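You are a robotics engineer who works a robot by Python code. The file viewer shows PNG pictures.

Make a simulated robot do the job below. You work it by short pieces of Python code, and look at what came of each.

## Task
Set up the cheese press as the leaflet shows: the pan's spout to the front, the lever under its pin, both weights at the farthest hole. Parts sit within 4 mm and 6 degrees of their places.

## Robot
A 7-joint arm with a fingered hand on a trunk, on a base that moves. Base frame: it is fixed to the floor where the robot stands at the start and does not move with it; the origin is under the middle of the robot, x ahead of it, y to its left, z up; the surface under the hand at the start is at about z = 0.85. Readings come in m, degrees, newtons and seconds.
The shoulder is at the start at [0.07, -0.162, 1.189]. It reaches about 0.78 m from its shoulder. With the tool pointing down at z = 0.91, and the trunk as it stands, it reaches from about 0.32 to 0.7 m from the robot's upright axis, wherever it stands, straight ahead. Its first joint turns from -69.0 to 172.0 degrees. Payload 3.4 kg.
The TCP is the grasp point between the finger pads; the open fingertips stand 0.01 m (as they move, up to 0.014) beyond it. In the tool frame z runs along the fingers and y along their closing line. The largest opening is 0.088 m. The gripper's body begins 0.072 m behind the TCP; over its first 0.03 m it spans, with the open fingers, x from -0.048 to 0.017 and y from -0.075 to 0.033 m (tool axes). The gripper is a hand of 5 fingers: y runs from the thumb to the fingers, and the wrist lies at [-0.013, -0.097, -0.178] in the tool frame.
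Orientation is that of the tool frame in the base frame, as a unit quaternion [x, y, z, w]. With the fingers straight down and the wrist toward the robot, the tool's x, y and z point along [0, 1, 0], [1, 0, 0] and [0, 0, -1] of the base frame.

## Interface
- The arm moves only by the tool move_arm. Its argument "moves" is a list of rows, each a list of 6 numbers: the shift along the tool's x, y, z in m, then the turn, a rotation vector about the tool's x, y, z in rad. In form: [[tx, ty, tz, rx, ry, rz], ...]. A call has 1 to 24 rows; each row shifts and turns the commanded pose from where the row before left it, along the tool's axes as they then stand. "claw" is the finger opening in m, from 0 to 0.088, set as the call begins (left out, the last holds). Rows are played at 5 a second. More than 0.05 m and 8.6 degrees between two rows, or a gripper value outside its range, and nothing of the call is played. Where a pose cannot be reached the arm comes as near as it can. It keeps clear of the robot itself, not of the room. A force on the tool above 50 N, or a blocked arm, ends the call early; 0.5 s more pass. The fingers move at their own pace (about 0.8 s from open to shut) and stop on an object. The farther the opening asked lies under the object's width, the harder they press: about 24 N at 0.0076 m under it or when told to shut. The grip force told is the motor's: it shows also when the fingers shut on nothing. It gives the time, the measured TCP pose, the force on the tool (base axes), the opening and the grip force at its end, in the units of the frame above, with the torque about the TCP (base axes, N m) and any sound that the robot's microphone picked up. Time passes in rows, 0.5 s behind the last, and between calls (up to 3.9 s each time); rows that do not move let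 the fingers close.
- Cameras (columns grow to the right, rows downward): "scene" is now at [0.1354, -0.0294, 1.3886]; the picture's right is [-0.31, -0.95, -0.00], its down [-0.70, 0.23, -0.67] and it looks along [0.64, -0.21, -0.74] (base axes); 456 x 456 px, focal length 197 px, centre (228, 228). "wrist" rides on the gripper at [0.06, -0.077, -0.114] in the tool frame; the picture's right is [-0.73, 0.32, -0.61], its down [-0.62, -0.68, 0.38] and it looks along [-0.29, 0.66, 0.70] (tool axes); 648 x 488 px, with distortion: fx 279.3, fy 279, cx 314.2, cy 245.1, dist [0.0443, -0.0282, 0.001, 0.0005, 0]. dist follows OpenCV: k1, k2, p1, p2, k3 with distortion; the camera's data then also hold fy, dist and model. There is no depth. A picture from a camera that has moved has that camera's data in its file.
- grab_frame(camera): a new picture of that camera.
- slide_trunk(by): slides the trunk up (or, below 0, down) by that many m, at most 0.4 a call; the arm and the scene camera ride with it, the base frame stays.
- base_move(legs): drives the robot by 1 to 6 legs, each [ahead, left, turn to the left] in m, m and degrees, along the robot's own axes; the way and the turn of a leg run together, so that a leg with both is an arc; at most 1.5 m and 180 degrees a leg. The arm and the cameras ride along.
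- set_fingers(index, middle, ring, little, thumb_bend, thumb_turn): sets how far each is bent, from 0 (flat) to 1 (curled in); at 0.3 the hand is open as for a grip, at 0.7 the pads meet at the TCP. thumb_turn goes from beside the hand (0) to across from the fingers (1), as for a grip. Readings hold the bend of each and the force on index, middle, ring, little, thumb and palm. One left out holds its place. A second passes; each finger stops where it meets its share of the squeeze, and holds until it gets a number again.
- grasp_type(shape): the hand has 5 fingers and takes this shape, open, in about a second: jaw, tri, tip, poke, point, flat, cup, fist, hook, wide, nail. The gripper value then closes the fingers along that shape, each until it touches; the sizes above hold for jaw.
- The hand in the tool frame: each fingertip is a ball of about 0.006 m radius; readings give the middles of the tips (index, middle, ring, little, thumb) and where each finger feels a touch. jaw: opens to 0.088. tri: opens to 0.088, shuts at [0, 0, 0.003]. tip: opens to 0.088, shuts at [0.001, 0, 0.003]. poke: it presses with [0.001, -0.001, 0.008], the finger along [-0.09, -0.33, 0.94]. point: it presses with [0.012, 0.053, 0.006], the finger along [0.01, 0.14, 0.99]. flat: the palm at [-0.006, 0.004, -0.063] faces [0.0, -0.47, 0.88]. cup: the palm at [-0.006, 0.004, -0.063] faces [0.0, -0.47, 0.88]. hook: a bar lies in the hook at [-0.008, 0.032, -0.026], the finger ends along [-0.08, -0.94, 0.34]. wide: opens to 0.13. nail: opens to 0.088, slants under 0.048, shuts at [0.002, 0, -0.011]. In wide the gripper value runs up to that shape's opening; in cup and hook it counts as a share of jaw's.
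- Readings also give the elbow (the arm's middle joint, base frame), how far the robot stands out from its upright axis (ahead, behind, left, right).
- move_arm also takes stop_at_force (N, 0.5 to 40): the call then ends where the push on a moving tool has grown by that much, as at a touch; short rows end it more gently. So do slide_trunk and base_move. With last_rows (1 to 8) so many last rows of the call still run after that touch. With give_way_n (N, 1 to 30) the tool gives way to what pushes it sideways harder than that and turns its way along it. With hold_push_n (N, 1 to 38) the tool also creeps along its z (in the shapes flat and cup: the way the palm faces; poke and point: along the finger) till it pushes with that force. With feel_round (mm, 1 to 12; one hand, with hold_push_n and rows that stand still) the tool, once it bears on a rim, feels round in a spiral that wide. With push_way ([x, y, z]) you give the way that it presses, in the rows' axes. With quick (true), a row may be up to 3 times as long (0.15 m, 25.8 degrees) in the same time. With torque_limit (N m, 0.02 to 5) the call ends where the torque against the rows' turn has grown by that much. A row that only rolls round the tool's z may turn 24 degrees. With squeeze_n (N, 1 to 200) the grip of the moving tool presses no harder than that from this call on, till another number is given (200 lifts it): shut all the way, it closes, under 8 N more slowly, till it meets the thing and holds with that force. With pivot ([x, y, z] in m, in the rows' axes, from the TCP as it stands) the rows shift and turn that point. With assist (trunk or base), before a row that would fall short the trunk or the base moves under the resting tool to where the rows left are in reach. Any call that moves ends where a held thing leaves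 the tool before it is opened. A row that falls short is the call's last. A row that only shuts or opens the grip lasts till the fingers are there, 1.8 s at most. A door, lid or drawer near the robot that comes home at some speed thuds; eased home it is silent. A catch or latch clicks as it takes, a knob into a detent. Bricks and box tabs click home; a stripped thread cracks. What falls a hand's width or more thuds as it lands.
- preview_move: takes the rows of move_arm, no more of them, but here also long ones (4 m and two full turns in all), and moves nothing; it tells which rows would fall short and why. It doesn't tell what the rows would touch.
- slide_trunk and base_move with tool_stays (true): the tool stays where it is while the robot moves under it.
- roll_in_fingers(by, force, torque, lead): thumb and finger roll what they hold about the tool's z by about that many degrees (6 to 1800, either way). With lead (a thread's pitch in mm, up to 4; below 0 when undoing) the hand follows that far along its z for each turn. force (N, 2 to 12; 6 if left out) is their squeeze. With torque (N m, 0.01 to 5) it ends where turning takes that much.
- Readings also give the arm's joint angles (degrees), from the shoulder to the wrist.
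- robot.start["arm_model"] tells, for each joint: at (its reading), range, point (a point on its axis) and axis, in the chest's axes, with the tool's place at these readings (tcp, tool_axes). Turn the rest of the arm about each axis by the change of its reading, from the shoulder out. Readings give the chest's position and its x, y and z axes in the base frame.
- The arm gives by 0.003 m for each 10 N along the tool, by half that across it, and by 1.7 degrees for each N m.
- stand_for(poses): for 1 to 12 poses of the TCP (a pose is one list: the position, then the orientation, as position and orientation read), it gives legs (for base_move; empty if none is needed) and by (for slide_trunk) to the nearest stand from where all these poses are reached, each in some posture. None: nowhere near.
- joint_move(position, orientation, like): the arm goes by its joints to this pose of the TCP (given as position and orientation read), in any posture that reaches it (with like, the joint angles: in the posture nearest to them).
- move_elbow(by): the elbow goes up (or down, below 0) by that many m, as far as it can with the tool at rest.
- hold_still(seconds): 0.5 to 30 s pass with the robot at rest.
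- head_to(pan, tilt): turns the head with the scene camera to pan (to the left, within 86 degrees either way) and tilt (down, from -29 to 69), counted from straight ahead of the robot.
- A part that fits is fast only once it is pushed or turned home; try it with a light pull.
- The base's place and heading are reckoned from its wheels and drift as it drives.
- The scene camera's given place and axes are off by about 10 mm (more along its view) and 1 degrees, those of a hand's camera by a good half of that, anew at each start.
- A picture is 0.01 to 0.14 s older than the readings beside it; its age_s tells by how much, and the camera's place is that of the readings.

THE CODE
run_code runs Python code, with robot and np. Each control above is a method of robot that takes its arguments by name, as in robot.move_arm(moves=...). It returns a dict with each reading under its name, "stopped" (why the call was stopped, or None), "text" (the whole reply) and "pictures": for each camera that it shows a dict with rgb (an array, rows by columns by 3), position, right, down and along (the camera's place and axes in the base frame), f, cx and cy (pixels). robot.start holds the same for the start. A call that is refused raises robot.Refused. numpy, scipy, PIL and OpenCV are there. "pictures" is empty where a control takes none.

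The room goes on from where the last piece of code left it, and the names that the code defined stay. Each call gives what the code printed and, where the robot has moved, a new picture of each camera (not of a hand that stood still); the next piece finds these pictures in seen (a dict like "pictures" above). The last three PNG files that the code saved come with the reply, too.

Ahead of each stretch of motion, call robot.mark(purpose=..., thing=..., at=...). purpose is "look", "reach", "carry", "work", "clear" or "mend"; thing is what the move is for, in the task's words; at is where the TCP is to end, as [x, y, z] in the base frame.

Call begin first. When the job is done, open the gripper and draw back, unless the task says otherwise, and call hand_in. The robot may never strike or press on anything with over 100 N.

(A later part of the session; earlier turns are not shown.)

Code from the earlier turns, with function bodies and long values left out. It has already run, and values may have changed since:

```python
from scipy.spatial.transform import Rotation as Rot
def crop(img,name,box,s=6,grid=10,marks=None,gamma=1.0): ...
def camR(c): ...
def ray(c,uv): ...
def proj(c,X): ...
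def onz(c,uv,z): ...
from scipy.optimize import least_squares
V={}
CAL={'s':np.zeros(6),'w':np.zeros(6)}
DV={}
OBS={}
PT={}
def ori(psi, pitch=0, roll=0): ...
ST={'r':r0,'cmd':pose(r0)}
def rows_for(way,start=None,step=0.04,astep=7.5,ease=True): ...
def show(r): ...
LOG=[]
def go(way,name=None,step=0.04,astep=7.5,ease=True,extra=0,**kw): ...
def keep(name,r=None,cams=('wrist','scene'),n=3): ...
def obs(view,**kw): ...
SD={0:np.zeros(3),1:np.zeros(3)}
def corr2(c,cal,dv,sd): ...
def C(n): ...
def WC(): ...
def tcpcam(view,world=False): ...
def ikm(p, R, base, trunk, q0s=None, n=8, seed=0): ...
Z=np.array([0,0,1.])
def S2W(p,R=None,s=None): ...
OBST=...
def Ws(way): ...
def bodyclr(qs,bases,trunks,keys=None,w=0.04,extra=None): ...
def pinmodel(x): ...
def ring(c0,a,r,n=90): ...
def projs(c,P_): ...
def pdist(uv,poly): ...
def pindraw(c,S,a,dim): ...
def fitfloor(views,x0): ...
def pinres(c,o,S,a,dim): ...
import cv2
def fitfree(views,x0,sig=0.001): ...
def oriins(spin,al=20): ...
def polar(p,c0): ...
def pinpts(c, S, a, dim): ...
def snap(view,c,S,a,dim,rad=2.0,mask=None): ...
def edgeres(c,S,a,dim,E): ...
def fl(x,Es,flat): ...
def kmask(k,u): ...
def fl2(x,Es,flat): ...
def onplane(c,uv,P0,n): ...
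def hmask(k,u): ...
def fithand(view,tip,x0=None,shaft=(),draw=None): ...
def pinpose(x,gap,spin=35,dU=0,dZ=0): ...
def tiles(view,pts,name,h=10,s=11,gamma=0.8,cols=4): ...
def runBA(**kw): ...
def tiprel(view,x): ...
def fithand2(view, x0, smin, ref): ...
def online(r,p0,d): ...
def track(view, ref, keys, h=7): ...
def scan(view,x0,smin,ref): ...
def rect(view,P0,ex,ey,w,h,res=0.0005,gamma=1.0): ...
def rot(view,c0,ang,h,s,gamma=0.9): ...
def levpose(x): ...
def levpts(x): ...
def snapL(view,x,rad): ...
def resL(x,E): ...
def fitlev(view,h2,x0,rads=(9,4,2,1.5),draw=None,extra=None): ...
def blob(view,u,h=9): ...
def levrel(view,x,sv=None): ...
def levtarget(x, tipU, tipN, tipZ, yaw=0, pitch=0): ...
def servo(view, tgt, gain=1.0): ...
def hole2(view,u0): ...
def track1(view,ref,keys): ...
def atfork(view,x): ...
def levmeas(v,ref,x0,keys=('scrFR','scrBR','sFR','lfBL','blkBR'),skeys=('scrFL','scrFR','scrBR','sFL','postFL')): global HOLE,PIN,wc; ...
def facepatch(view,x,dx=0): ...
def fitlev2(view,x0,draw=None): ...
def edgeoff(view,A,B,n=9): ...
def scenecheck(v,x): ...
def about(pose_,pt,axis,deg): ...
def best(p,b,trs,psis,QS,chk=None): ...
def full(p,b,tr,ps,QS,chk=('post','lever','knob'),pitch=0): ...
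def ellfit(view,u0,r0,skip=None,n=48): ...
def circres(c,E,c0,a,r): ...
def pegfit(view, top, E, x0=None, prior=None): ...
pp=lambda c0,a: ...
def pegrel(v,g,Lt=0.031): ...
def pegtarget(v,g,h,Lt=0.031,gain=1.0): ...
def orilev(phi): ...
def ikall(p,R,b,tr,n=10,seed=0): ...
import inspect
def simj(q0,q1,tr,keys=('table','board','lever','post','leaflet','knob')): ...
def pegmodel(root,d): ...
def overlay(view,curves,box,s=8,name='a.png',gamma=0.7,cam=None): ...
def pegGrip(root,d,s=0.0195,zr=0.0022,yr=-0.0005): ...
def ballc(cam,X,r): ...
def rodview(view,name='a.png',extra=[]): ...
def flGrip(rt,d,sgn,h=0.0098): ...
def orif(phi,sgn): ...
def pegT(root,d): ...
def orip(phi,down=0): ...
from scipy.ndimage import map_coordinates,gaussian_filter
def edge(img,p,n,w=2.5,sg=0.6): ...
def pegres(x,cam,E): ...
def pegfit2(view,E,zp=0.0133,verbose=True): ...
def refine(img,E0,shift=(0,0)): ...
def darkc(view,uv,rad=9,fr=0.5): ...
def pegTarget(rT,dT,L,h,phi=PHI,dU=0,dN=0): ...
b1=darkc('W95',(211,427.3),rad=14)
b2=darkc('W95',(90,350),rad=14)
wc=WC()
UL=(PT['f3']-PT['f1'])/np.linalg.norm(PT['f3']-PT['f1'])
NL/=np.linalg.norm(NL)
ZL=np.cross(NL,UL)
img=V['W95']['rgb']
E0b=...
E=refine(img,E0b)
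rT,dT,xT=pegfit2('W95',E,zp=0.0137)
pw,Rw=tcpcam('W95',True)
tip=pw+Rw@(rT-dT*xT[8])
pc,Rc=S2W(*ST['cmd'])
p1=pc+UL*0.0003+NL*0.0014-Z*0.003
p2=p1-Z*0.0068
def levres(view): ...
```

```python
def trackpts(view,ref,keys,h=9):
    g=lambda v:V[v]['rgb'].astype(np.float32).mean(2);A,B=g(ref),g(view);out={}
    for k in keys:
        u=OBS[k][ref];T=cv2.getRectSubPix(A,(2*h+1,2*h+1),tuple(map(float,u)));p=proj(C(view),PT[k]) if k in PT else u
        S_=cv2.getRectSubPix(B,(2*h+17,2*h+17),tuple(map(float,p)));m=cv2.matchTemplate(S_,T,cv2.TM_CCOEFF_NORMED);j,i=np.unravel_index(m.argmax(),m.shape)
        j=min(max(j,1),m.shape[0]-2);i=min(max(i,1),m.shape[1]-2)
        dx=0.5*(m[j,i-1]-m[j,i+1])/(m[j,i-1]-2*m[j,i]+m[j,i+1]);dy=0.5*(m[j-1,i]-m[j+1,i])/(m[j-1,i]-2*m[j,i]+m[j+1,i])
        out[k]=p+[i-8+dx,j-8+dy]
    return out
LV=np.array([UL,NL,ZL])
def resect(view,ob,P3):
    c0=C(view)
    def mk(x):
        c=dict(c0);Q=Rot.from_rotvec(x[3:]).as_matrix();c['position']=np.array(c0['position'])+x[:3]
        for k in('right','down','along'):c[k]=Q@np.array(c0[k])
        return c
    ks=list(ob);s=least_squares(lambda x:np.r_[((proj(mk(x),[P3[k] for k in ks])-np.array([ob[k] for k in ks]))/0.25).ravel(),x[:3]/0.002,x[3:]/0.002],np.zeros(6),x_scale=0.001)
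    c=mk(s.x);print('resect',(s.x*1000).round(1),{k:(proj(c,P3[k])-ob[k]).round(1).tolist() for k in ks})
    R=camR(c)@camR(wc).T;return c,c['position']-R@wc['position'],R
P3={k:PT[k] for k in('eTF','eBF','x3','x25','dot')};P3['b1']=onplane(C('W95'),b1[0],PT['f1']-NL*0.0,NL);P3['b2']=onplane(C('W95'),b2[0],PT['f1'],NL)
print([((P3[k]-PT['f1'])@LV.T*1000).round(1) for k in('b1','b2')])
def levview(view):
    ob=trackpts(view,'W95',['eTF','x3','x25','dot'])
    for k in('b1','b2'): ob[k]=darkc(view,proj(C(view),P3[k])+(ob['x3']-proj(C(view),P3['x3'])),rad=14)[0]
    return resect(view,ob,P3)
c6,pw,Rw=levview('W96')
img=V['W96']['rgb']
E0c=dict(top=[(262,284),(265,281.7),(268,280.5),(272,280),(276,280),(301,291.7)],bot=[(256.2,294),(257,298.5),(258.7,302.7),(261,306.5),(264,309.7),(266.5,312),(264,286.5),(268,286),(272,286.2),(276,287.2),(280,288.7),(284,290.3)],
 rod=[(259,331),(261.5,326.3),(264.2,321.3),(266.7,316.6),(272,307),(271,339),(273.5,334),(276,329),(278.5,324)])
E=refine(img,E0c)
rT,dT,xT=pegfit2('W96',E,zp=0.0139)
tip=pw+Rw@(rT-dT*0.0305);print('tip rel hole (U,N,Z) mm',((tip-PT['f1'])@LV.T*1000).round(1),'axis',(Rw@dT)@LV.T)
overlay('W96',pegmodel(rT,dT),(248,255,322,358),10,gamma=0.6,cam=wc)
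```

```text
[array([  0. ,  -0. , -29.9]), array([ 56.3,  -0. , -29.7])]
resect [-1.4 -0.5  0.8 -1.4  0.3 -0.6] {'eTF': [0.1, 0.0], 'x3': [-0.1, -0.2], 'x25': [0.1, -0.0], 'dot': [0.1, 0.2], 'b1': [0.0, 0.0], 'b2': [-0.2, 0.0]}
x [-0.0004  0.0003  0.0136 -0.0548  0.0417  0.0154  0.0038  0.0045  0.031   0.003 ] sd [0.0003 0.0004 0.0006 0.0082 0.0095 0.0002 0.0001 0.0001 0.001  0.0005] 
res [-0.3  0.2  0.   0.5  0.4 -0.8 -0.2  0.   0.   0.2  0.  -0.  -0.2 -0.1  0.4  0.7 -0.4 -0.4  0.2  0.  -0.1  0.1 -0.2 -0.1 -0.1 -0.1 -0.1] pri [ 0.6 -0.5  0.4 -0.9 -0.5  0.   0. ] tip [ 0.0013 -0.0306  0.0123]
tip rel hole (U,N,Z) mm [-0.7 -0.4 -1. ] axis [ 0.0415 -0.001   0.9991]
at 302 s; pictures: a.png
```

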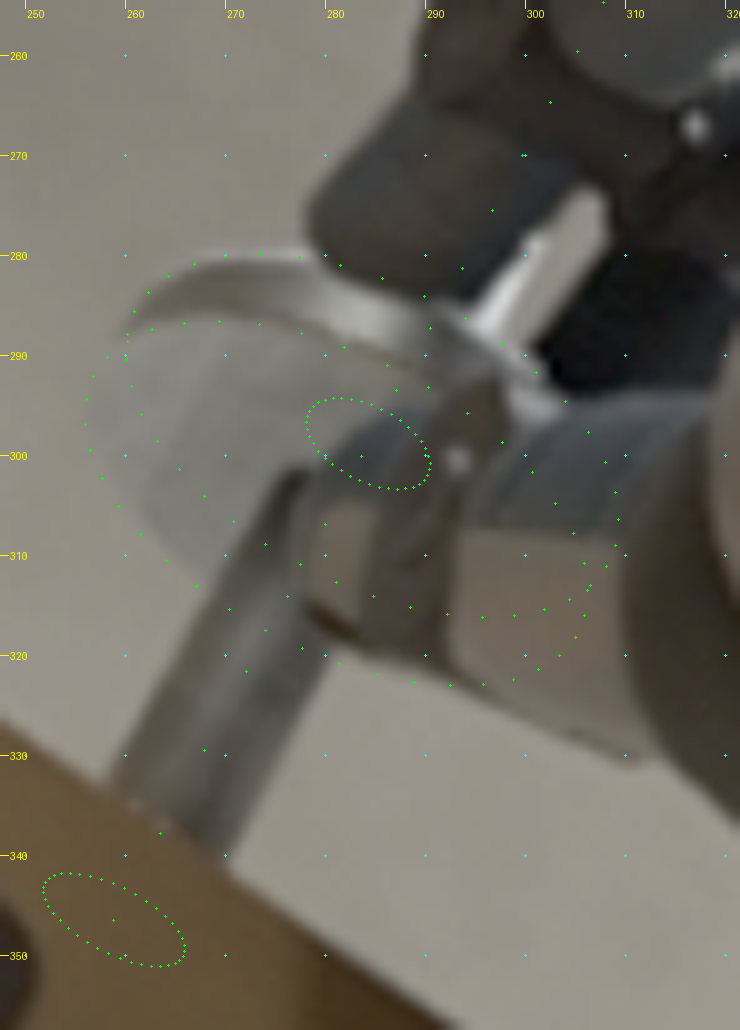

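```python
F1=PT['f1'].copy()
def LP(u,n,z): return F1+np.array([u,n,z])@LV
def linepts(view,cam,A,B,n=14,w=2.0,skip=None):
    img=V[view]['rgb'];out=[]
    for s in np.linspace(0,1,n):
        X=A+(B-A)*s;u=proj(cam,X);t=proj(cam,X+(B-A)*0.01)-u
        if not(6<u[0]<640 and 6<u[1]<481): continue
        if skip and skip(u): continue
        out.append(edge(img,u,[-t[1],t[0]],w=w))
    return out
def resect2(view,cam,pts,W=0.009,H=0.0299):
    Ls={'top':(LP(-0.037,-W,0),LP(0.125,-W,0)),'botF':(LP(-0.037,-W,-H),LP(0.12,-W,-H)),'botB':(LP(-0.037,W,-H),LP(0.12,W,-H)),'end':(LP(-0.0399,-W,-0.003),LP(-0.0399,-W,-0.027))}
    ob={k:linepts(view,cam,*L,n=30 if k!='end' else 8,skip=(lambda u:245<u[0]<285) if k=='top' else None) for k,L in Ls.items()}
    c0=C(view)
    def mk(x):
        c=dict(c0);Q=Rot.from_rotvec(x[3:6]).as_matrix();c['position']=np.array(c0['position'])+x[:3]
        for k in('right','down','along'):c[k]=Q@np.array(c0[k])
        return c
    def f(x,rep=False):
        c=mk(x);res=[]
        for k,(A,B) in Ls.items():
            n=np.cross(A-c['position'],B-c['position']);n/=np.linalg.norm(n);e=np.array([ray(c,u)[1]@n*290 for u in ob[k]]);res.append(e/0.4)
            if rep: print('  ',k,len(e),e.mean().round(2),e.std().round(2))
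        for k,u in pts.items():
            e=proj(c,P3[k])-u;res.append(e/0.2)
            if rep: print('  ',k,e.round(2),end='')
        return np.concatenate(res+[x[:3]/0.002,x[3:]/0.002])
    s=least_squares(f,np.zeros(6),x_scale=0.001,loss='soft_l1');f(s.x,True);c=mk(s.x);R=camR(c)@camR(wc).T;p=c['position']-R@wc['position']
    print('\n',view,(s.x*1000).round(1),'tcp rel',((p-F1)@LV.T*1000).round(1));return c,p,R
P3['b1']=LP(0,0,-0.0299);P3['b2']=LP(0.0562,0,-0.0299)
o5={'b1':b1[0],'b2':b2[0]}
o6={k:darkc('W96',proj(c6,P3[k]),rad=14)[0] for k in('b1','b2')}
c5,p5,R5=resect2('W95',C('W95'),o5);c6b,p6,R6=resect2('W96',c6,o6)
for v in('W95','W96'):
    pr=corr2(V[v],CAL['w'],None,SD[10]);R=camR(pr)@camR(wc).T;print(v,'pic pose',((pr['position']-R@wc['position']-F1)@LV.T*1000).round(1),'reading',((S2W(V[v]['tcp'][0])-F1)@LV.T*1000).round(1),'cmd',((S2W(V[v]['cmd'][0])-F1)@LV.T*1000).round(1))
print('tip',((p6+R6@(rT-dT*0.0305)-F1)@LV.T*1000).round(1),'los',ray(c6b,(259,346))[1]@LV.T)
```

```text
top 26 -0.11 0.1
   botF 24 -0.05 0.26
   botB 25 0.11 0.06
   end 8 -0.06 0.06
   b1 [-0.18 -0.04]   b2 [0.19 0.31]
 W95 [-0.3 -0.1  0.1 -2.   1.5  0. ] tcp rel [ -1.8 -13.4  37.6]
   top 26 -0.07 0.12
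   botF 26 0.0 0.06
   botB 27 0.04 0.04
   end 8 -0.02 0.08
   b1 [-0.19 -0.02]   b2 [0.1  0.22]
 W96 [-1.8 -0.6  0.6 -4.8  0.2 -0.9] tcp rel [ -2.2 -14.1  28.5]
W95 pic pose [ -1.7 -13.9  38.2] reading [ -1.9 -13.1  37.1] cmd [ -3.2 -12.7  37.7]
W96 pic pose [ -1.7 -12.3  27.8] reading [ -2.6 -11.8  28.7] cmd [ -2.9 -11.3  27.9]
tip [-0.7 -0.8 -1.1] los [-0.1044  0.915   0.3898]
at 302 s; pictures: none, as the robot has not moved
```

```python
pc,Rc=S2W(*ST['cmd'])
p1=pc+Z*0.003;p2=p1+UL*0.001-NL*0.0008+Z*0.001
r=go(Ws([(p1,Rc),(p2,Rc)]),step=0.003,ease=False);keep('97',n=3)
crop(V['W97']['rgb'],'b.png',(248,255,322,358),10,gamma=0.6,grid=5)
def levview2(view):
    c,_,_=levview(view);o={k:darkc(view,proj(c,P3[k]),rad=14)[0] for k in('b1','b2')};return resect2(view,c,o)
c7,p7,R7=levview2('W97')
v='W97';pr=corr2(V[v],CAL['w'],None,SD[10]);R=camR(pr)@camR(wc).T;print(v,'pic pose',((pr['position']-R@wc['position']-F1)@LV.T*1000).round(1),'reading',((S2W(V[v]['tcp'][0])-F1)@LV.T*1000).round(1),'cmd',((S2W(V[v]['cmd'][0])-F1)@LV.T*1000).round(1))
```

```text
t 302.6 p [ 0.3847 -0.2627  1.1281] err mm [ 0.6  2.1 -0.5] deg [0.1 0.3 0.1] F [0.1, 0.6, 0.3] T [-0.03, -0.01, -0.02] w 0.0017 g 5.0 ff [1.6, 2.8, 0.0, 0.1, 5.7, 0.1] stopped None
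   q [27.3, 30.4, -44.8, 81.7, -119.0, -48.2, 146.7] elbow [-0.0176, -0.4219, 1.0766] chest [-0.2251, -0.1203, 1.3131]
   > touch: [[0.0076, 0.0022, 0.0029], [-0.0071, 0.0002, 0.0029], -, -, [-0.0005, -0.0048, 0.0029]]
   > joints allow a turn about the tool's z of: [140.0, -220.0]
resect [-0.8  0.4 -0.3 -1.2  0.7 -0.3] {'eTF': [0.0, -0.0], 'x3': [-0.1, -0.1], 'x25': [-0.0, -0.1], 'dot': [0.3, -0.1], 'b1': [0.1, -0.0], 'b2': [-0.3, 0.3]}
   top 26 -0.09 0.13
   botF 26 0.0 0.04
   botB 27 0.06 0.06
   end 8 -0.05 0.04
   b1 [-0.12 -0.03]   b2 [0.12 0.19]
 W97 [-1.2  0.3 -0.4 -3.8  0.7 -0.1] tcp rel [ -0.7 -13.9  31.2]
W97 pic pose [ -1.2 -12.7  31.6] reading [  0.3 -11.7  31.3] cmd [ -1.9 -12.1  31.9]
at 303 s; pictures: scene, wrist, b.png
```

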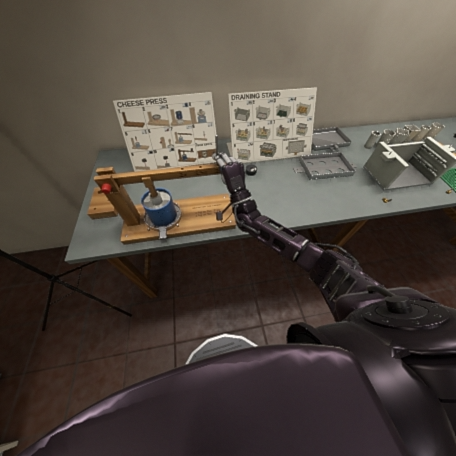

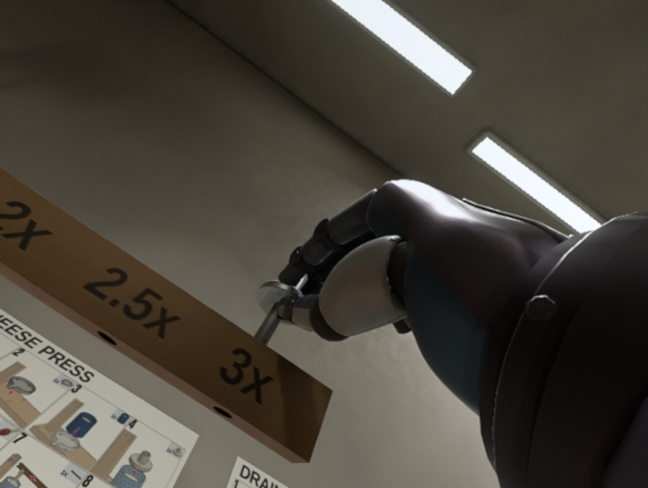

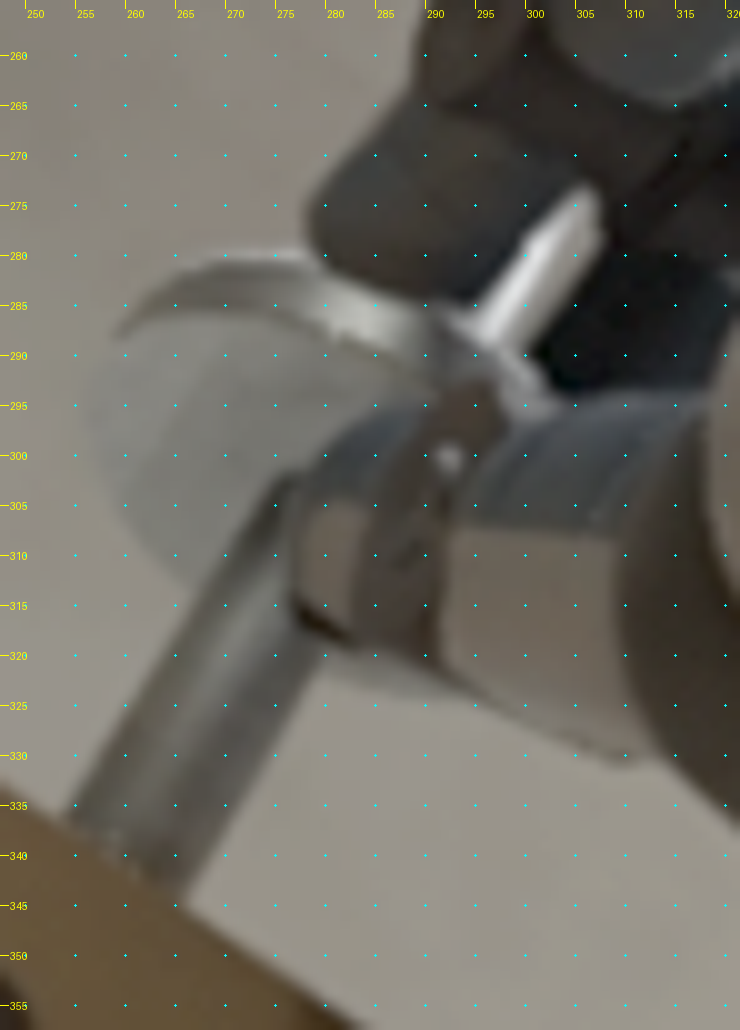

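```python
img=V['W97']['rgb']
E0d=dict(top=[(262,284),(265,281.7),(268,280.3),(272,279.7),(276,279.9),(300.5,291.3)],bot=[(255.8,294),(256,298.5),(257.3,303),(260,307.5),(263,310.7),(265.5,313),(264,286.2),(268,285.6),(272,285.8),(276,286.8),(280,288.3),(284,290),(282,322.7),(285,323.6),(288,324)],
 rod=[(255,334),(258,329),(261,324),(264,319),(266,315.7),(271,307.5),(267,342),(270,337),(273,332),(276,327),(278,323.5)])
E=refine(img,E0d)
rT,dT,xT=pegfit2('W97',E,zp=0.0139)
tip=p7+R7@(rT-dT*0.0305);los=ray(c7,proj(c7,tip))[1]
print('tip',((tip-F1)@LV.T*1000).round(1),'with depth corr',((tip+los*0.0028-F1)@LV.T*1000).round(1),'axis',(R7@dT)@LV.T)
# did the lever swing?  compare the scene pictures
def shift(a,b,box):
    g=lambda v:V[v]['rgb'].astype(np.float32).mean(2);A=g(a)[box[1]:box[3],box[0]:box[2]];Bf=g(b)
    yy,xx=np.mgrid[box[1]:box[3],box[0]:box[2]]
    s=least_squares(lambda x:(map_coordinates(Bf,[yy+x[1],xx+x[0]],order=3)*x[2]-A).ravel(),[0.01,0.01,1]);return s.x[:2].round(2)
for a,b in(('S94','S95'),('S95','S96'),('S96','S97')):
    print(a,b,'lever',shift(a,b,(165,164,208,181)),'post',shift(a,b,(95,165,125,200)),'board',shift(a,b,(120,215,200,243)))
for a,b in(('W95','W96'),('W96','W97')): pass
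overlay('W97',pegmodel(rT,dT),(248,255,322,358),10,gamma=0.6,cam=wc)
```

```text
x [-0.0006 -0.0003  0.014  -0.1049  0.0648  0.0155  0.0038  0.0045  0.031   0.003 ] sd [0.0003 0.0004 0.0006 0.004  0.0087 0.0001 0.0001 0.0001 0.001  0.0005] 
res [-0.3 -0.   0.3  0.5  0.5 -1.  -0.6  0.4  0.   0.1  0.   0.1 -0.1  0.1  0.3  0.8 -0.4 -0.5 -0.   0.1 -0.1  0.1  0.1  0.   0.  -0.  -0.1 -0.2 -0.1  0.1  0.
 -0.2] pri [ 0.  -0.1  0.8 -0.8 -0.5  0.   0. ] tip [ 0.0026 -0.0311  0.012 ]
tip [ 2.  -1.3  0.9] with depth corr [1.7 1.3 2. ] axis [0.0028 0.0364 0.9993]
S94 S95 lever [0.07 0.08] post [0.03 0.08] board [0.02 0.08]
S95 S96 lever [-0.08 -0.09] post [ 0.02 -0.01] board [ 0.01 -0.01]
S96 S97 lever [0.03 0.03] post [0.01 0.01] board [0.01 0.01]
at 303 s; pictures: a.png
```

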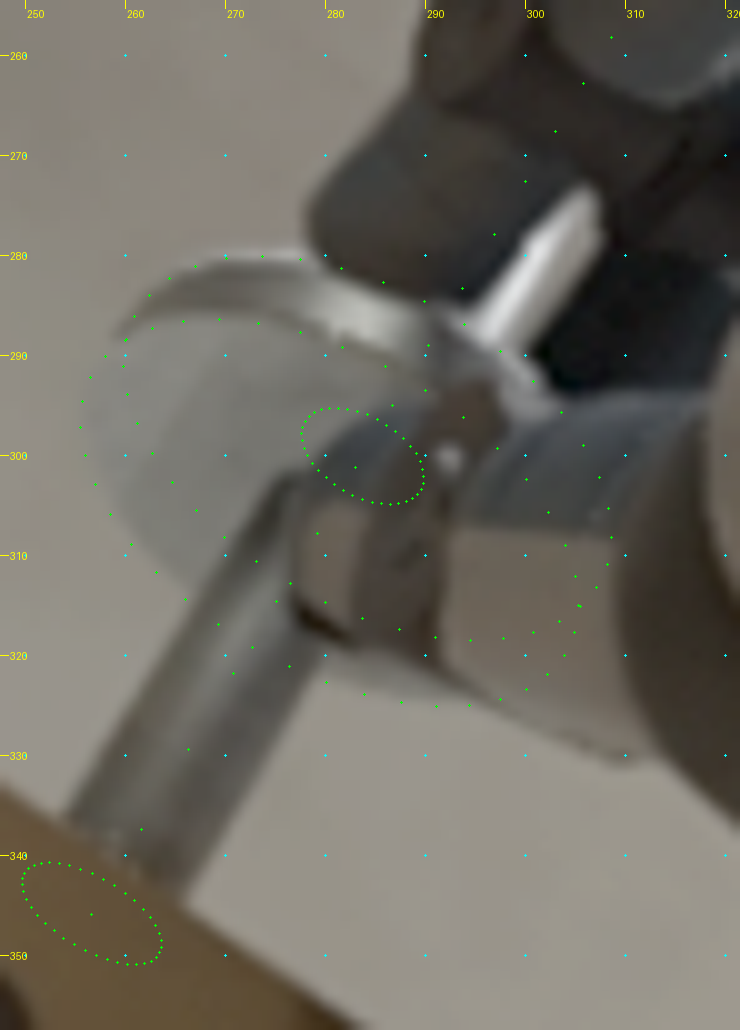

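```python
pc,Rc=S2W(*ST['cmd'])
p1=pc-UL*0.0015-NL*0.0014;p2=p1-Z*0.0042
r=go(Ws([(p1,Rc),(p1,Rc),(p2,Rc)]),step=0.002,ease=False,stop_at_force=2.5);keep('98',n=3)
crop(V['W98']['rgb'],'b.png',(248,255,322,358),10,gamma=0.6,grid=5)
c8,p8,R8=levview2('W98')
```

```text
t 303.7 p [ 0.3836 -0.2662  1.1242] err mm [ 1.  -0.  -0.2] deg [ 0.1  0.3 -0.1] F [0.7, -0.4, -0.5] T [-0.01, 0.02, -0.03] w 0.0017 g 5.4 ff [1.7, 2.7, 0.0, 0.0, 5.7, 0.0] stopped None
   q [27.3, 30.6, -45.2, 80.7, -119.5, -49.1, 147.7] elbow [-0.0166, -0.4227, 1.0765] chest [-0.225, -0.1203, 1.3131]
   > touch: [[0.0084, 0.0017, 0.0036], [-0.0074, 0.0001, 0.0038], -, -, [-0.0005, -0.004, 0.0027]]
   > joints allow a turn about the tool's z of: [150.0, -220.0]
resect [-0.8 -0.3 -0.9 -0.6  0.9 -0.6] {'eTF': [0.1, 0.1], 'x3': [-0.1, -0.4], 'x25': [-0.0, -0.1], 'dot': [0.3, -0.1], 'b1': [0.0, 0.1], 'b2': [-0.3, 0.4]}
   top 26 -0.1 0.14
   botF 26 -0.04 0.05
   botB 27 0.1 0.03
   end 8 -0.06 0.06
   b1 [-0.15 -0.  ]   b2 [0.14 0.27]
 W98 [-1.2 -0.4 -1.  -2.9  1.8 -0.6] tcp rel [ -3.2 -14.5  26.8]
at 304 s; pictures: scene, wrist, b.png
```

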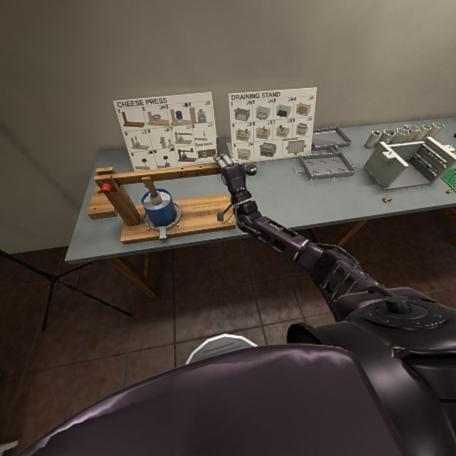

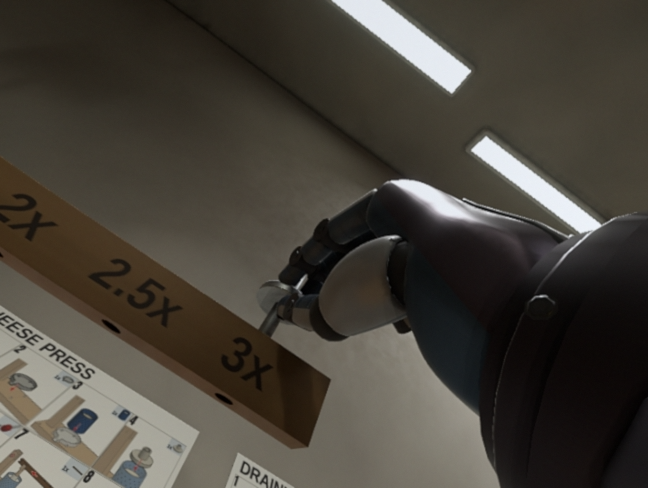

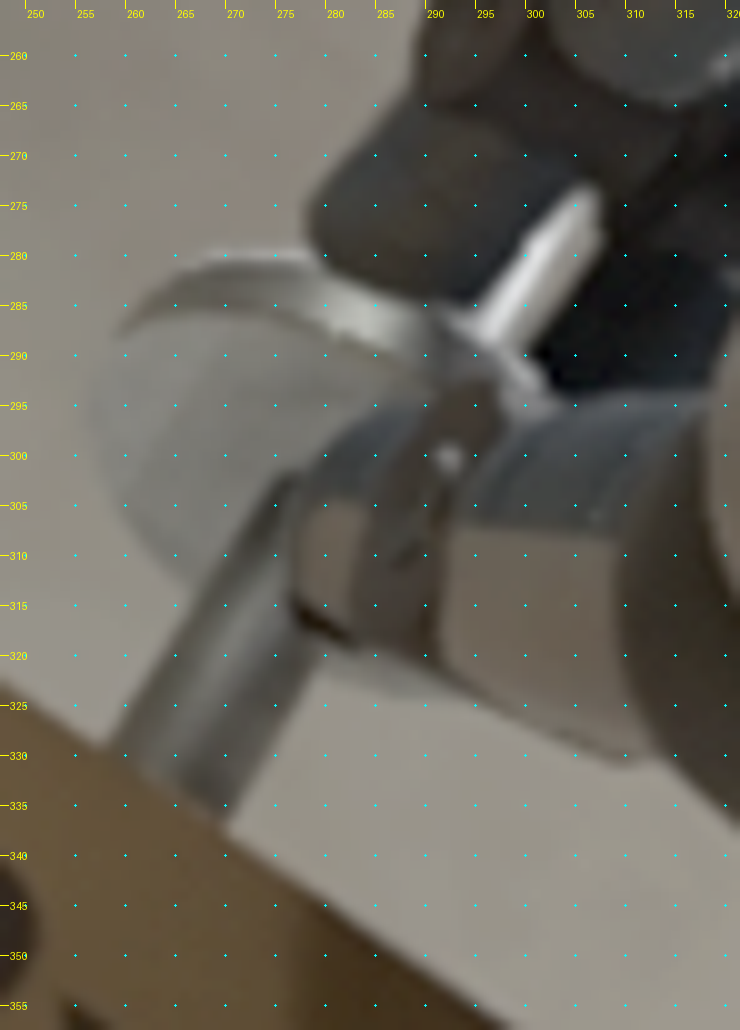

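```python
pc,Rc=S2W(*ST['cmd'])
p2=pc+UL*0.0004-NL*0.0005-Z*0.009
r=go(Ws([(p2,Rc)]),step=0.003,ease=False,stop_at_force=2.5);keep('99',n=3)
crop(V['W99']['rgb'],'b.png',(248,255,322,358),10,gamma=0.6,grid=5)
c9,p9,R9=levview2('W99')
```

```text
t 305.1 p [ 0.3827 -0.2652  1.116 ] err mm [0.6 0.5 0.6] deg [0.1 0.3 0.1] F [-0.3, 0.3, -0.1] T [-0.01, 0.02, 0.0] w 0.0018 g 7.5 ff [1.9, 3.0, 0.0, 0.1, 5.7, 0.0] stopped None
   q [27.3, 30.1, -46.0, 79.0, -120.3, -50.5, 148.6] elbow [-0.0169, -0.4189, 1.076] chest [-0.2251, -0.1203, 1.3131]
   > touch: [[0.0075, 0.0027, 0.0029], [-0.0071, -0.0001, 0.0031], -, -, [-0.0002, -0.0039, 0.0032]]
   > joints allow a turn about the tool's z of: [150.0, -220.0]
resect [-0.9 -0.3 -0.1 -0.5  1.1 -0.1] {'eTF': [-0.1, 0.1], 'x3': [0.1, -0.4], 'x25': [0.0, -0.3], 'dot': [0.4, -0.1], 'b1': [-0.1, 0.1], 'b2': [-0.4, 0.5]}
   top 26 -0.1 0.14
   botF 29 -0.04 0.07
   botB 30 0.11 0.05
   end 8 -0.06 0.04
   b1 [-0.16 -0.02]   b2 [0.17 0.31]
 W99 [-1.4 -0.3 -0.3 -3.1  1.8 -0.8] tcp rel [ -2.2 -15.3  18. ]
at 305 s; pictures: scene, wrist, b.png
```

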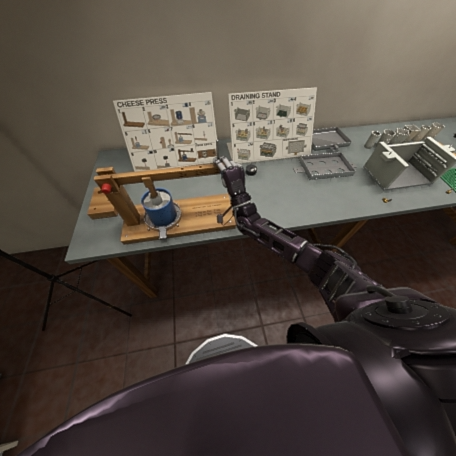

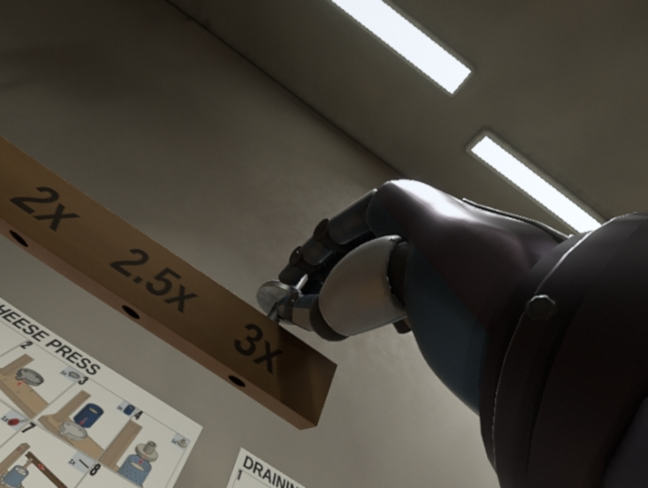

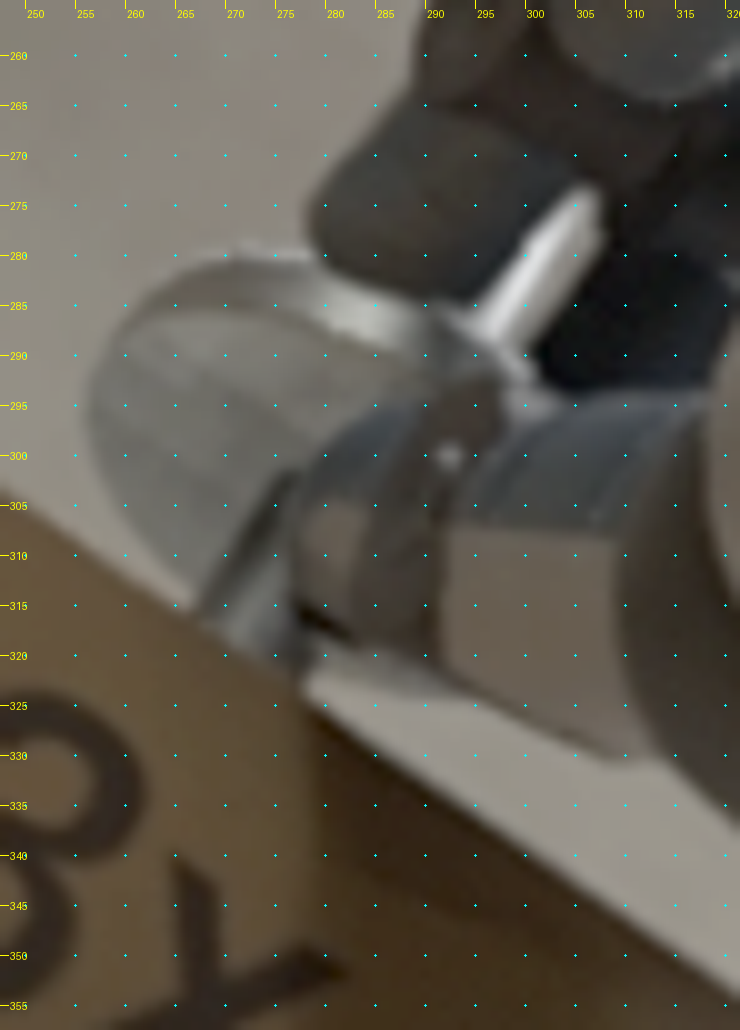

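```python
p0,R0=ST['cmd'];back=-R0[:,2]*[1,1,0];back/=np.linalg.norm(back)
robot.mark(purpose='clear',thing='peg',at=(p0+back*0.05).round(3).tolist())
rows=[[0]*6]+rows_for([(p0+back*0.012-Z*0.001,R0)],step=0.004,ease=False)+rows_for([(p0+back*0.05-Z*0.001,R0)],start=(p0+back*0.012-Z*0.001,R0),step=0.014,ease=False)
r=robot.move_arm(moves=rows,claw=0.009);ST['r']=r;LOG.append(r);ST['cmd']=(p0+back*0.05-Z*0.001,R0);show(r)
keep('100',n=3)
crop(V['W100']['rgb'],'b.png',(160,220,340,400),5,gamma=0.7,grid=10)
crop(V['S100']['rgb'],'a.png',(190,135,270,205),11,gamma=0.8,grid=10)
```

```text
t 307.6 p [ 0.3325 -0.2727  1.1153] err mm [-0.  -0.6  0.9] deg [ 0.1  0.4 -0. ] F [0.4, 0.1, -0.3] T [0.0, 0.02, 0.01] w 0.0112 g 0.1 ff [0.0, 0.1, 0.0, 0.0, 0.0, 0.0] stopped None
   q [17.9, 34.8, -42.4, 91.7, -119.0, -50.0, 143.4] elbow [-0.0598, -0.4423, 1.0677] chest [-0.2256, -0.1205, 1.3128]
   > joints allow a turn about the tool's z of: [170.0, -180.0]
at 308 s; pictures: scene, wrist, b.png, a.png
```

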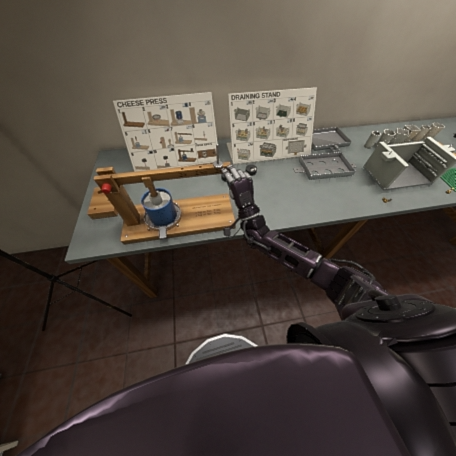

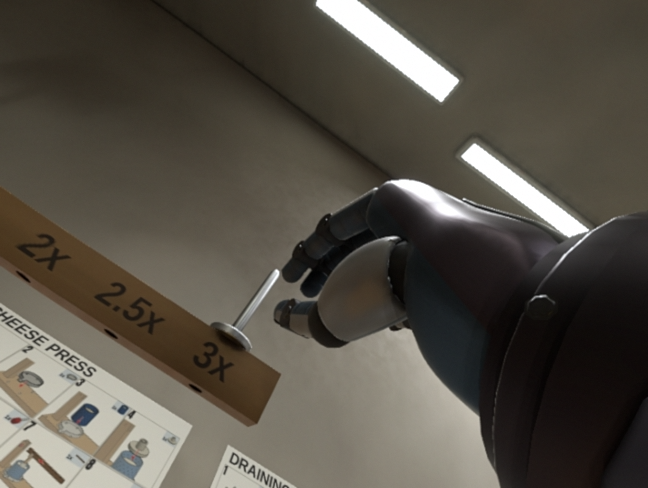

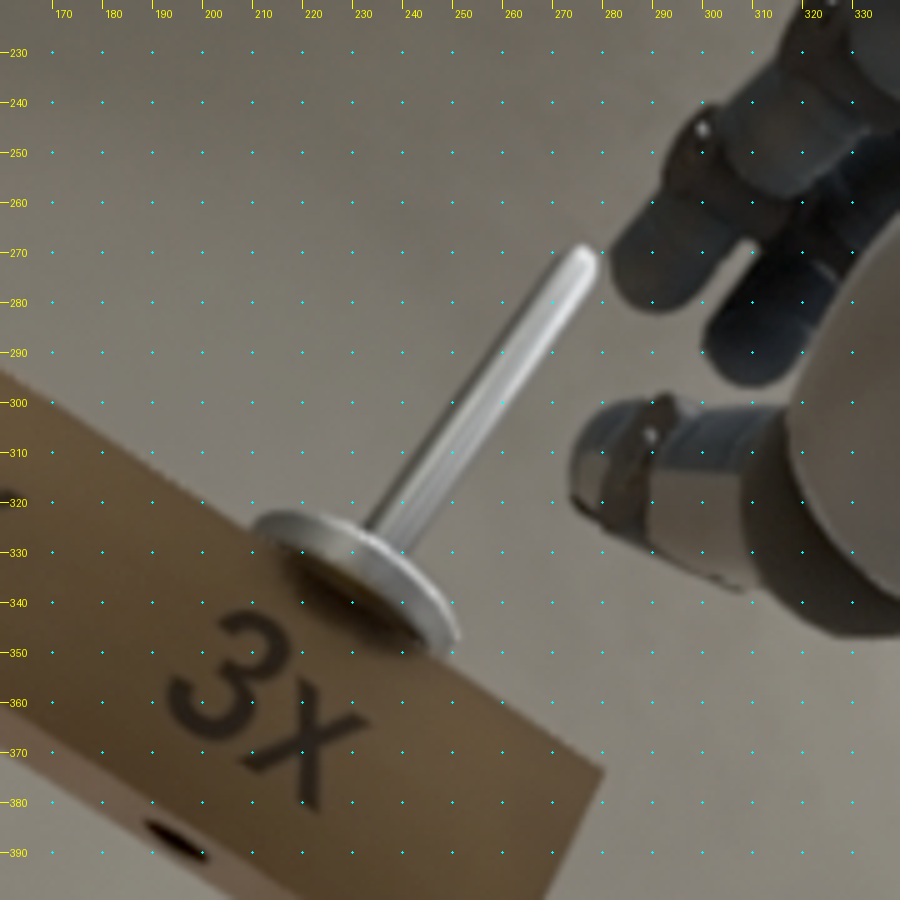

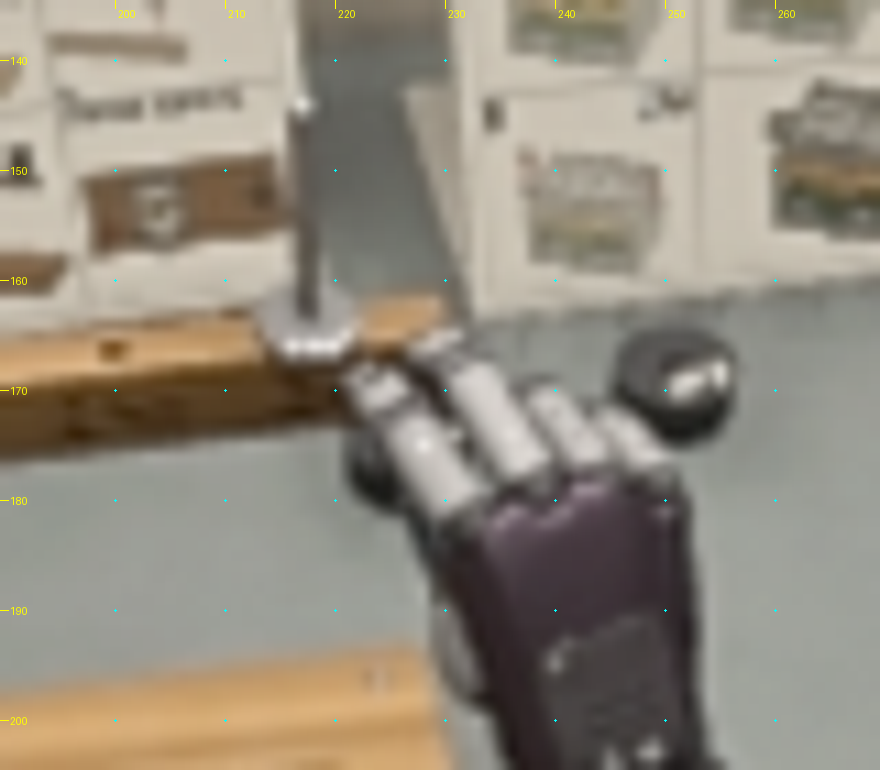

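```python
c=C('W77');print(proj(c,[PT['w1'],PT['w2']]),proj(C('W80'),[PT['w1'],PT['w2']]))
u=proj(c,PT['w1']).round().astype(int);crop(V['W77']['rgb'],'a.png',(u[0]-30,u[1]-25,u[0]+85,u[1]+35),9,gamma=0.6)
crop(V['W80']['rgb'],'b.png',(0,5,140,105),8,gamma=0.6)
cW=C('W100');print(onplane(cW,(276.5,269.2),F1,NL),(onplane(cW,(276.5,269.2),F1,NL)-F1)@LV.T)
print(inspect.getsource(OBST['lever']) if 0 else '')
def capsule(A,B,r):
    A=np.array(A,float);B=np.array(B,float)
    def f(P_):
        t=np.clip((P_-A)@(B-A)/((B-A)@(B-A)),0,1);return np.linalg.norm(P_-A-np.outer(t,B-A),axis=1)-r
    return f
OBST['peg']=capsule(F1,F1+Z*0.068,0.004)
print(OBST['lever'](np.array([F1+Z*0.05,F1-UL*0.1,F1+NL*0.1])),OBST['leaflet'](np.array([PT['w1'],PT['w2']])))
```

```text
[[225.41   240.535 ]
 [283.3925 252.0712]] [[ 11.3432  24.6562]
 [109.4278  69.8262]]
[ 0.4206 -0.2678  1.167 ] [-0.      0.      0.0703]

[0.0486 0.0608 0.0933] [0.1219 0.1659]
at 308 s; pictures: a.png, b.png
```

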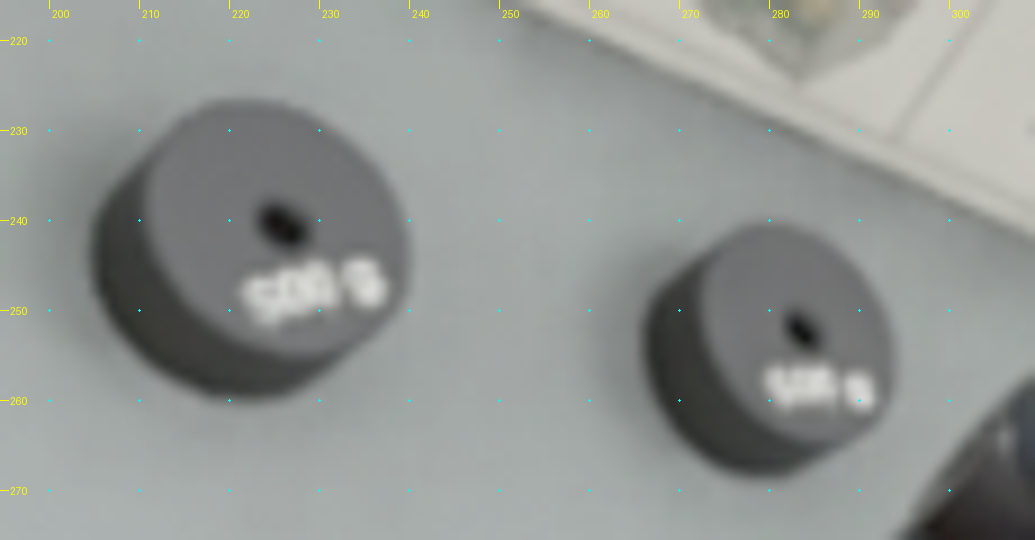

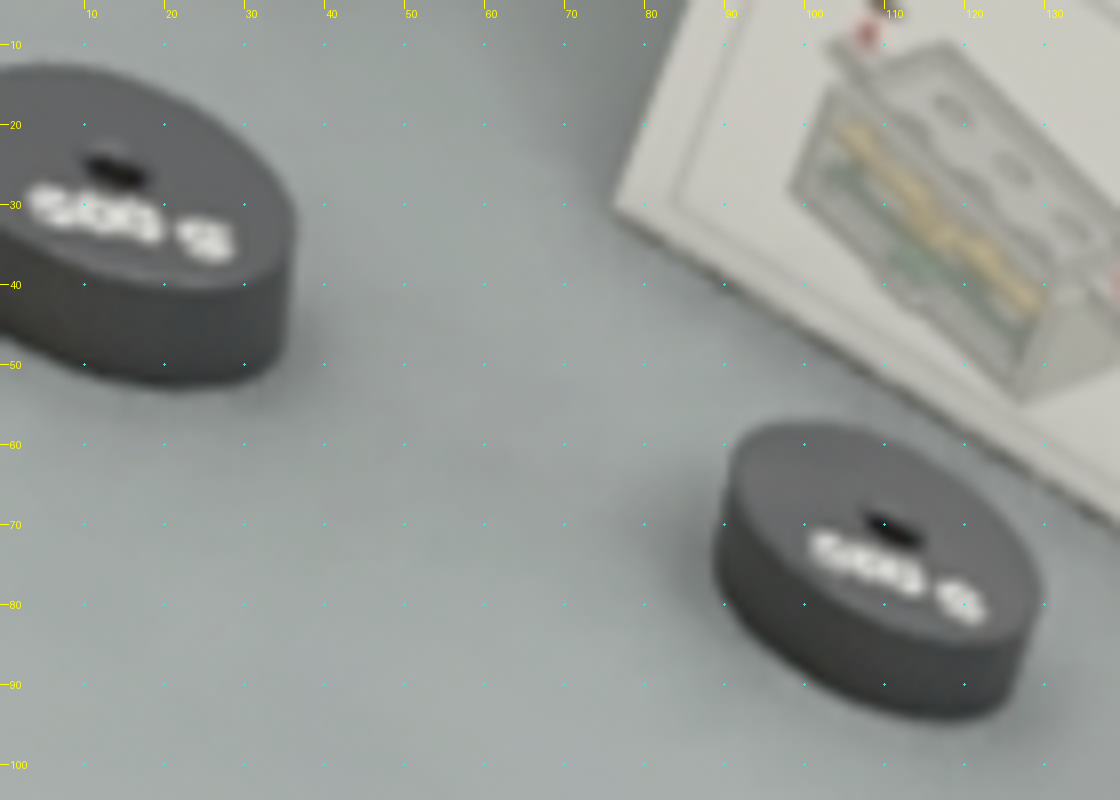

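```python
import time
QS=[[70,40,-90,70,60,-40,20],[60,50,-70,100,60,-60,0]]
res=[];t0=time.time()
W1=np.r_[PT['w1'][:2],0.872];W2=np.r_[PT['w2'][:2],0.872]
for bx in (-0.03,0.03):
  for by in (-0.13,-0.25):
    for hd in (0,-20):
      for tr in (0.12,):
        b=(bx,by,hd);row=[]
        for ps in (20,45,70):
            o=[full(p,b,tr,ps,QS,chk=('lever','peg') if i<2 else ('post',)) for i,p in enumerate((W1,W2,F1+Z*0.03,F1+Z*0.12))]
            row.append((ps,o))
        print(b,tr);[print('   ',x) for x in row]
print(time.time()-t0)
```

```text
(-0.03, -0.13, 0) 0.12
    (20, [(19.2, 0.029), (-10.5,), (13.8, 1), (16.7, 1)])
    (45, [(-6.6,), (-17.9,), (21.2, 1), (23.2, 1)])
    (70, [(-14.6,), (-25.8,), (26.8, 1), (20.8, 1)])
(-0.03, -0.13, -20) 0.12
    (20, [(-12.2,), (-22.0,), (26.5, 1), (24.6, 1)])
    (45, [(-18.5,), (-28.7,), (30.7, 1), (27.8, 1)])
    (70, [(-26.1,), (-36.2,), (26.5, 1), (21.4, 1)])
(-0.03, -0.25, 0) 0.12
    (20, [(33.0, 0.065), (-2.3,), (17.7, 1), (20.5, 1)])
    (45, [(-3.0,), (-9.2,), (22.0, 1), (24.7, 1)])
    (70, [(-10.8,), (-17.2,), (30.3, 1), (26.6, 1)])
(-0.03, -0.25, -20) 0.12
    (20, [(-10.9,), (-15.0,), (25.2, 1), (25.9, 1)])
    (45, [(-16.1,), (-21.3,), (30.7, 1), (29.8, 1)])
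    (70, [(-23.3,), (-28.8,), (30.2, 1), (26.2, 1)])
(0.03, -0.13, 0) 0.12
    (20, [(51.3, 0.068), (24.4, 0.11), (0.1, 1), (3.5, 1)])
    (45, [(42.2, 0.088), (-6.8,), (7.2, 1), (10.3, 1)])
    (70, [(-3.1,), (-14.9,), (16.9, 1), (19.7, 1)])
(0.03, -0.13, -20) 0.12
    (20, [(23.9, 0.042), (-9.3,), (13.7, 1), (16.6, 1)])
    (45, [(-5.9,), (-16.7,), (20.7, 1), (23.5, 1)])
    (70, [(-13.9,), (-24.6,), (28.8, 1), (24.2, 1)])
(0.03, -0.25, 0) 0.12
    (20, [(43.4, 0.087), (50.3, 0.166), (4.6, 1), (7.8, 1)])
    (45, [(47.5, 0.109), (32.9, 0.188), (8.1, 1), (11.1, 1)])
    (70, [(26.1, 0.112), (-5.6,), (16.0, 1), (18.8, 1)])
(0.03, -0.25, -20) 0.12
    (20, [(18.2, 0.069), (-1.6,), (18.8, 1), (21.6, 1)])
    (45, [(-2.9,), (-8.5,), (22.7, 1), (25.4, 1)])
    (70, [(-10.6,), (-16.5,), (31.3, 1), (29.3, 1)])
13.779635190963745
at 308 s; pictures: none, as the robot has not moved
```

```python
for b in ((0.0,-0.25,0),(0.0,-0.32,0),(0.02,-0.22,0),(-0.03,-0.30,0)):
  for tr in (0.04,0.12):
    o1={ps:[full(p,b,tr,ps,QS,chk=('lever','peg')) for p in (W1,W2)] for ps in (20,40)}
    o2={ps:[full(p,b,tr,ps,QS,chk=('post',))[0] for p in (F1+Z*0.03,F1+Z*0.12)] for ps in (40,60,80)}
    print(b,tr,o1,o2)
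m=ikm(F1+Z*0.12,ori(60),(0,-0.25,0),0.08,QS);print(m)
m=ikm(W1,ori(30),(0,-0.25,0),0.08,QS);print(m)
c=C('W77')
for k,pts in (('w1',[(210.6,237),(221.5,226.6),(239.9,243),(228,255.2),(215,249.5),(235,233)]),('w2',[(272.4,249),(280,240.3),(293.8,255),(286,264.6)])):
    print(k,[round(float(np.linalg.norm(onz(c,u,0.8757)[:2]-PT[k][:2])),4) for u in pts])
```

```text
(0.0, -0.25, 0) 0.04 {20: [(36.5, 0.091), (41.4, 0.164)], 40: [(37.5, 0.105), (36.3, 0.193)]} {40: [15.9, 22.1], 60: [21.6, 23.2], 80: [26.3, 19.1]}
(0.0, -0.25, 0) 0.12 {20: [(45.6, 0.086), (37.5, 0.164)], 40: [(40.1, 0.098), (-1.6,)]} {40: [13.7, 16.6], 60: [19.5, 22.2], 80: [27.3, 25.7]}
(0.0, -0.32, 0) 0.04 {20: [(34.9, 0.094), (38.6, 0.168)], 40: [(37.5, 0.104), (36.9, 0.19)]} {40: [21.8, 23.7], 60: [26.3, 25.3], 80: [28.5, 20.5]}
(0.0, -0.32, 0) 0.12 {20: [(36.9, 0.091), (44.8, 0.166)], 40: [(35.1, 0.102), (26.0, 0.19)]} {40: [19.6, 22.4], 60: [24.2, 26.9], 80: [31.1, 28.0]}
(0.02, -0.22, 0) 0.04 {20: [(36.0, 0.095), (41.9, 0.166)], 40: [(38.0, 0.101), (36.4, 0.192)]} {40: [10.1, 18.7], 60: [16.0, 22.0], 80: [23.7, 15.9]}
(0.02, -0.22, 0) 0.12 {20: [(47.4, 0.083), (44.9, 0.165)], 40: [(49.0, 0.1), (19.3, 0.145)]} {40: [7.7, 10.7], 60: [13.8, 16.6], 80: [21.6, 24.3]}
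(-0.03, -0.3, 0) 0.04 {20: [(38.8, 0.088), (40.3, 0.164)], 40: [(38.7, 0.103), (27.3, 0.193)]} {40: [23.8, 23.6], 60: [28.6, 24.3], 80: [26.7, 19.0]}
(-0.03, -0.3, 0) 0.12 {20: [(29.4, 0.074), (-0.4,)], 40: [(-1.8,), (-5.5,)]} {40: [24.4, 25.3], 60: [29.7, 28.4], 80: [30.2, 26.1]}
(np.float64(25.3), array([117.,  43., -97., 119., 102., -55.,  18.]), array([ 0.2894, -0.3523,  1.3793]))
(np.float64(43.9), array([ 60.,  27., -79.,  59.,  66., -37.,   5.]), array([ 0.3231, -0.2768,  1.1315]))
w1 [0.0266, 0.0274, 0.028, 0.0281, 0.0284, 0.0273]
w2 [0.0271, 0.0268, 0.0271, 0.0278]
at 308 s; pictures: none, as the robot has not moved
```

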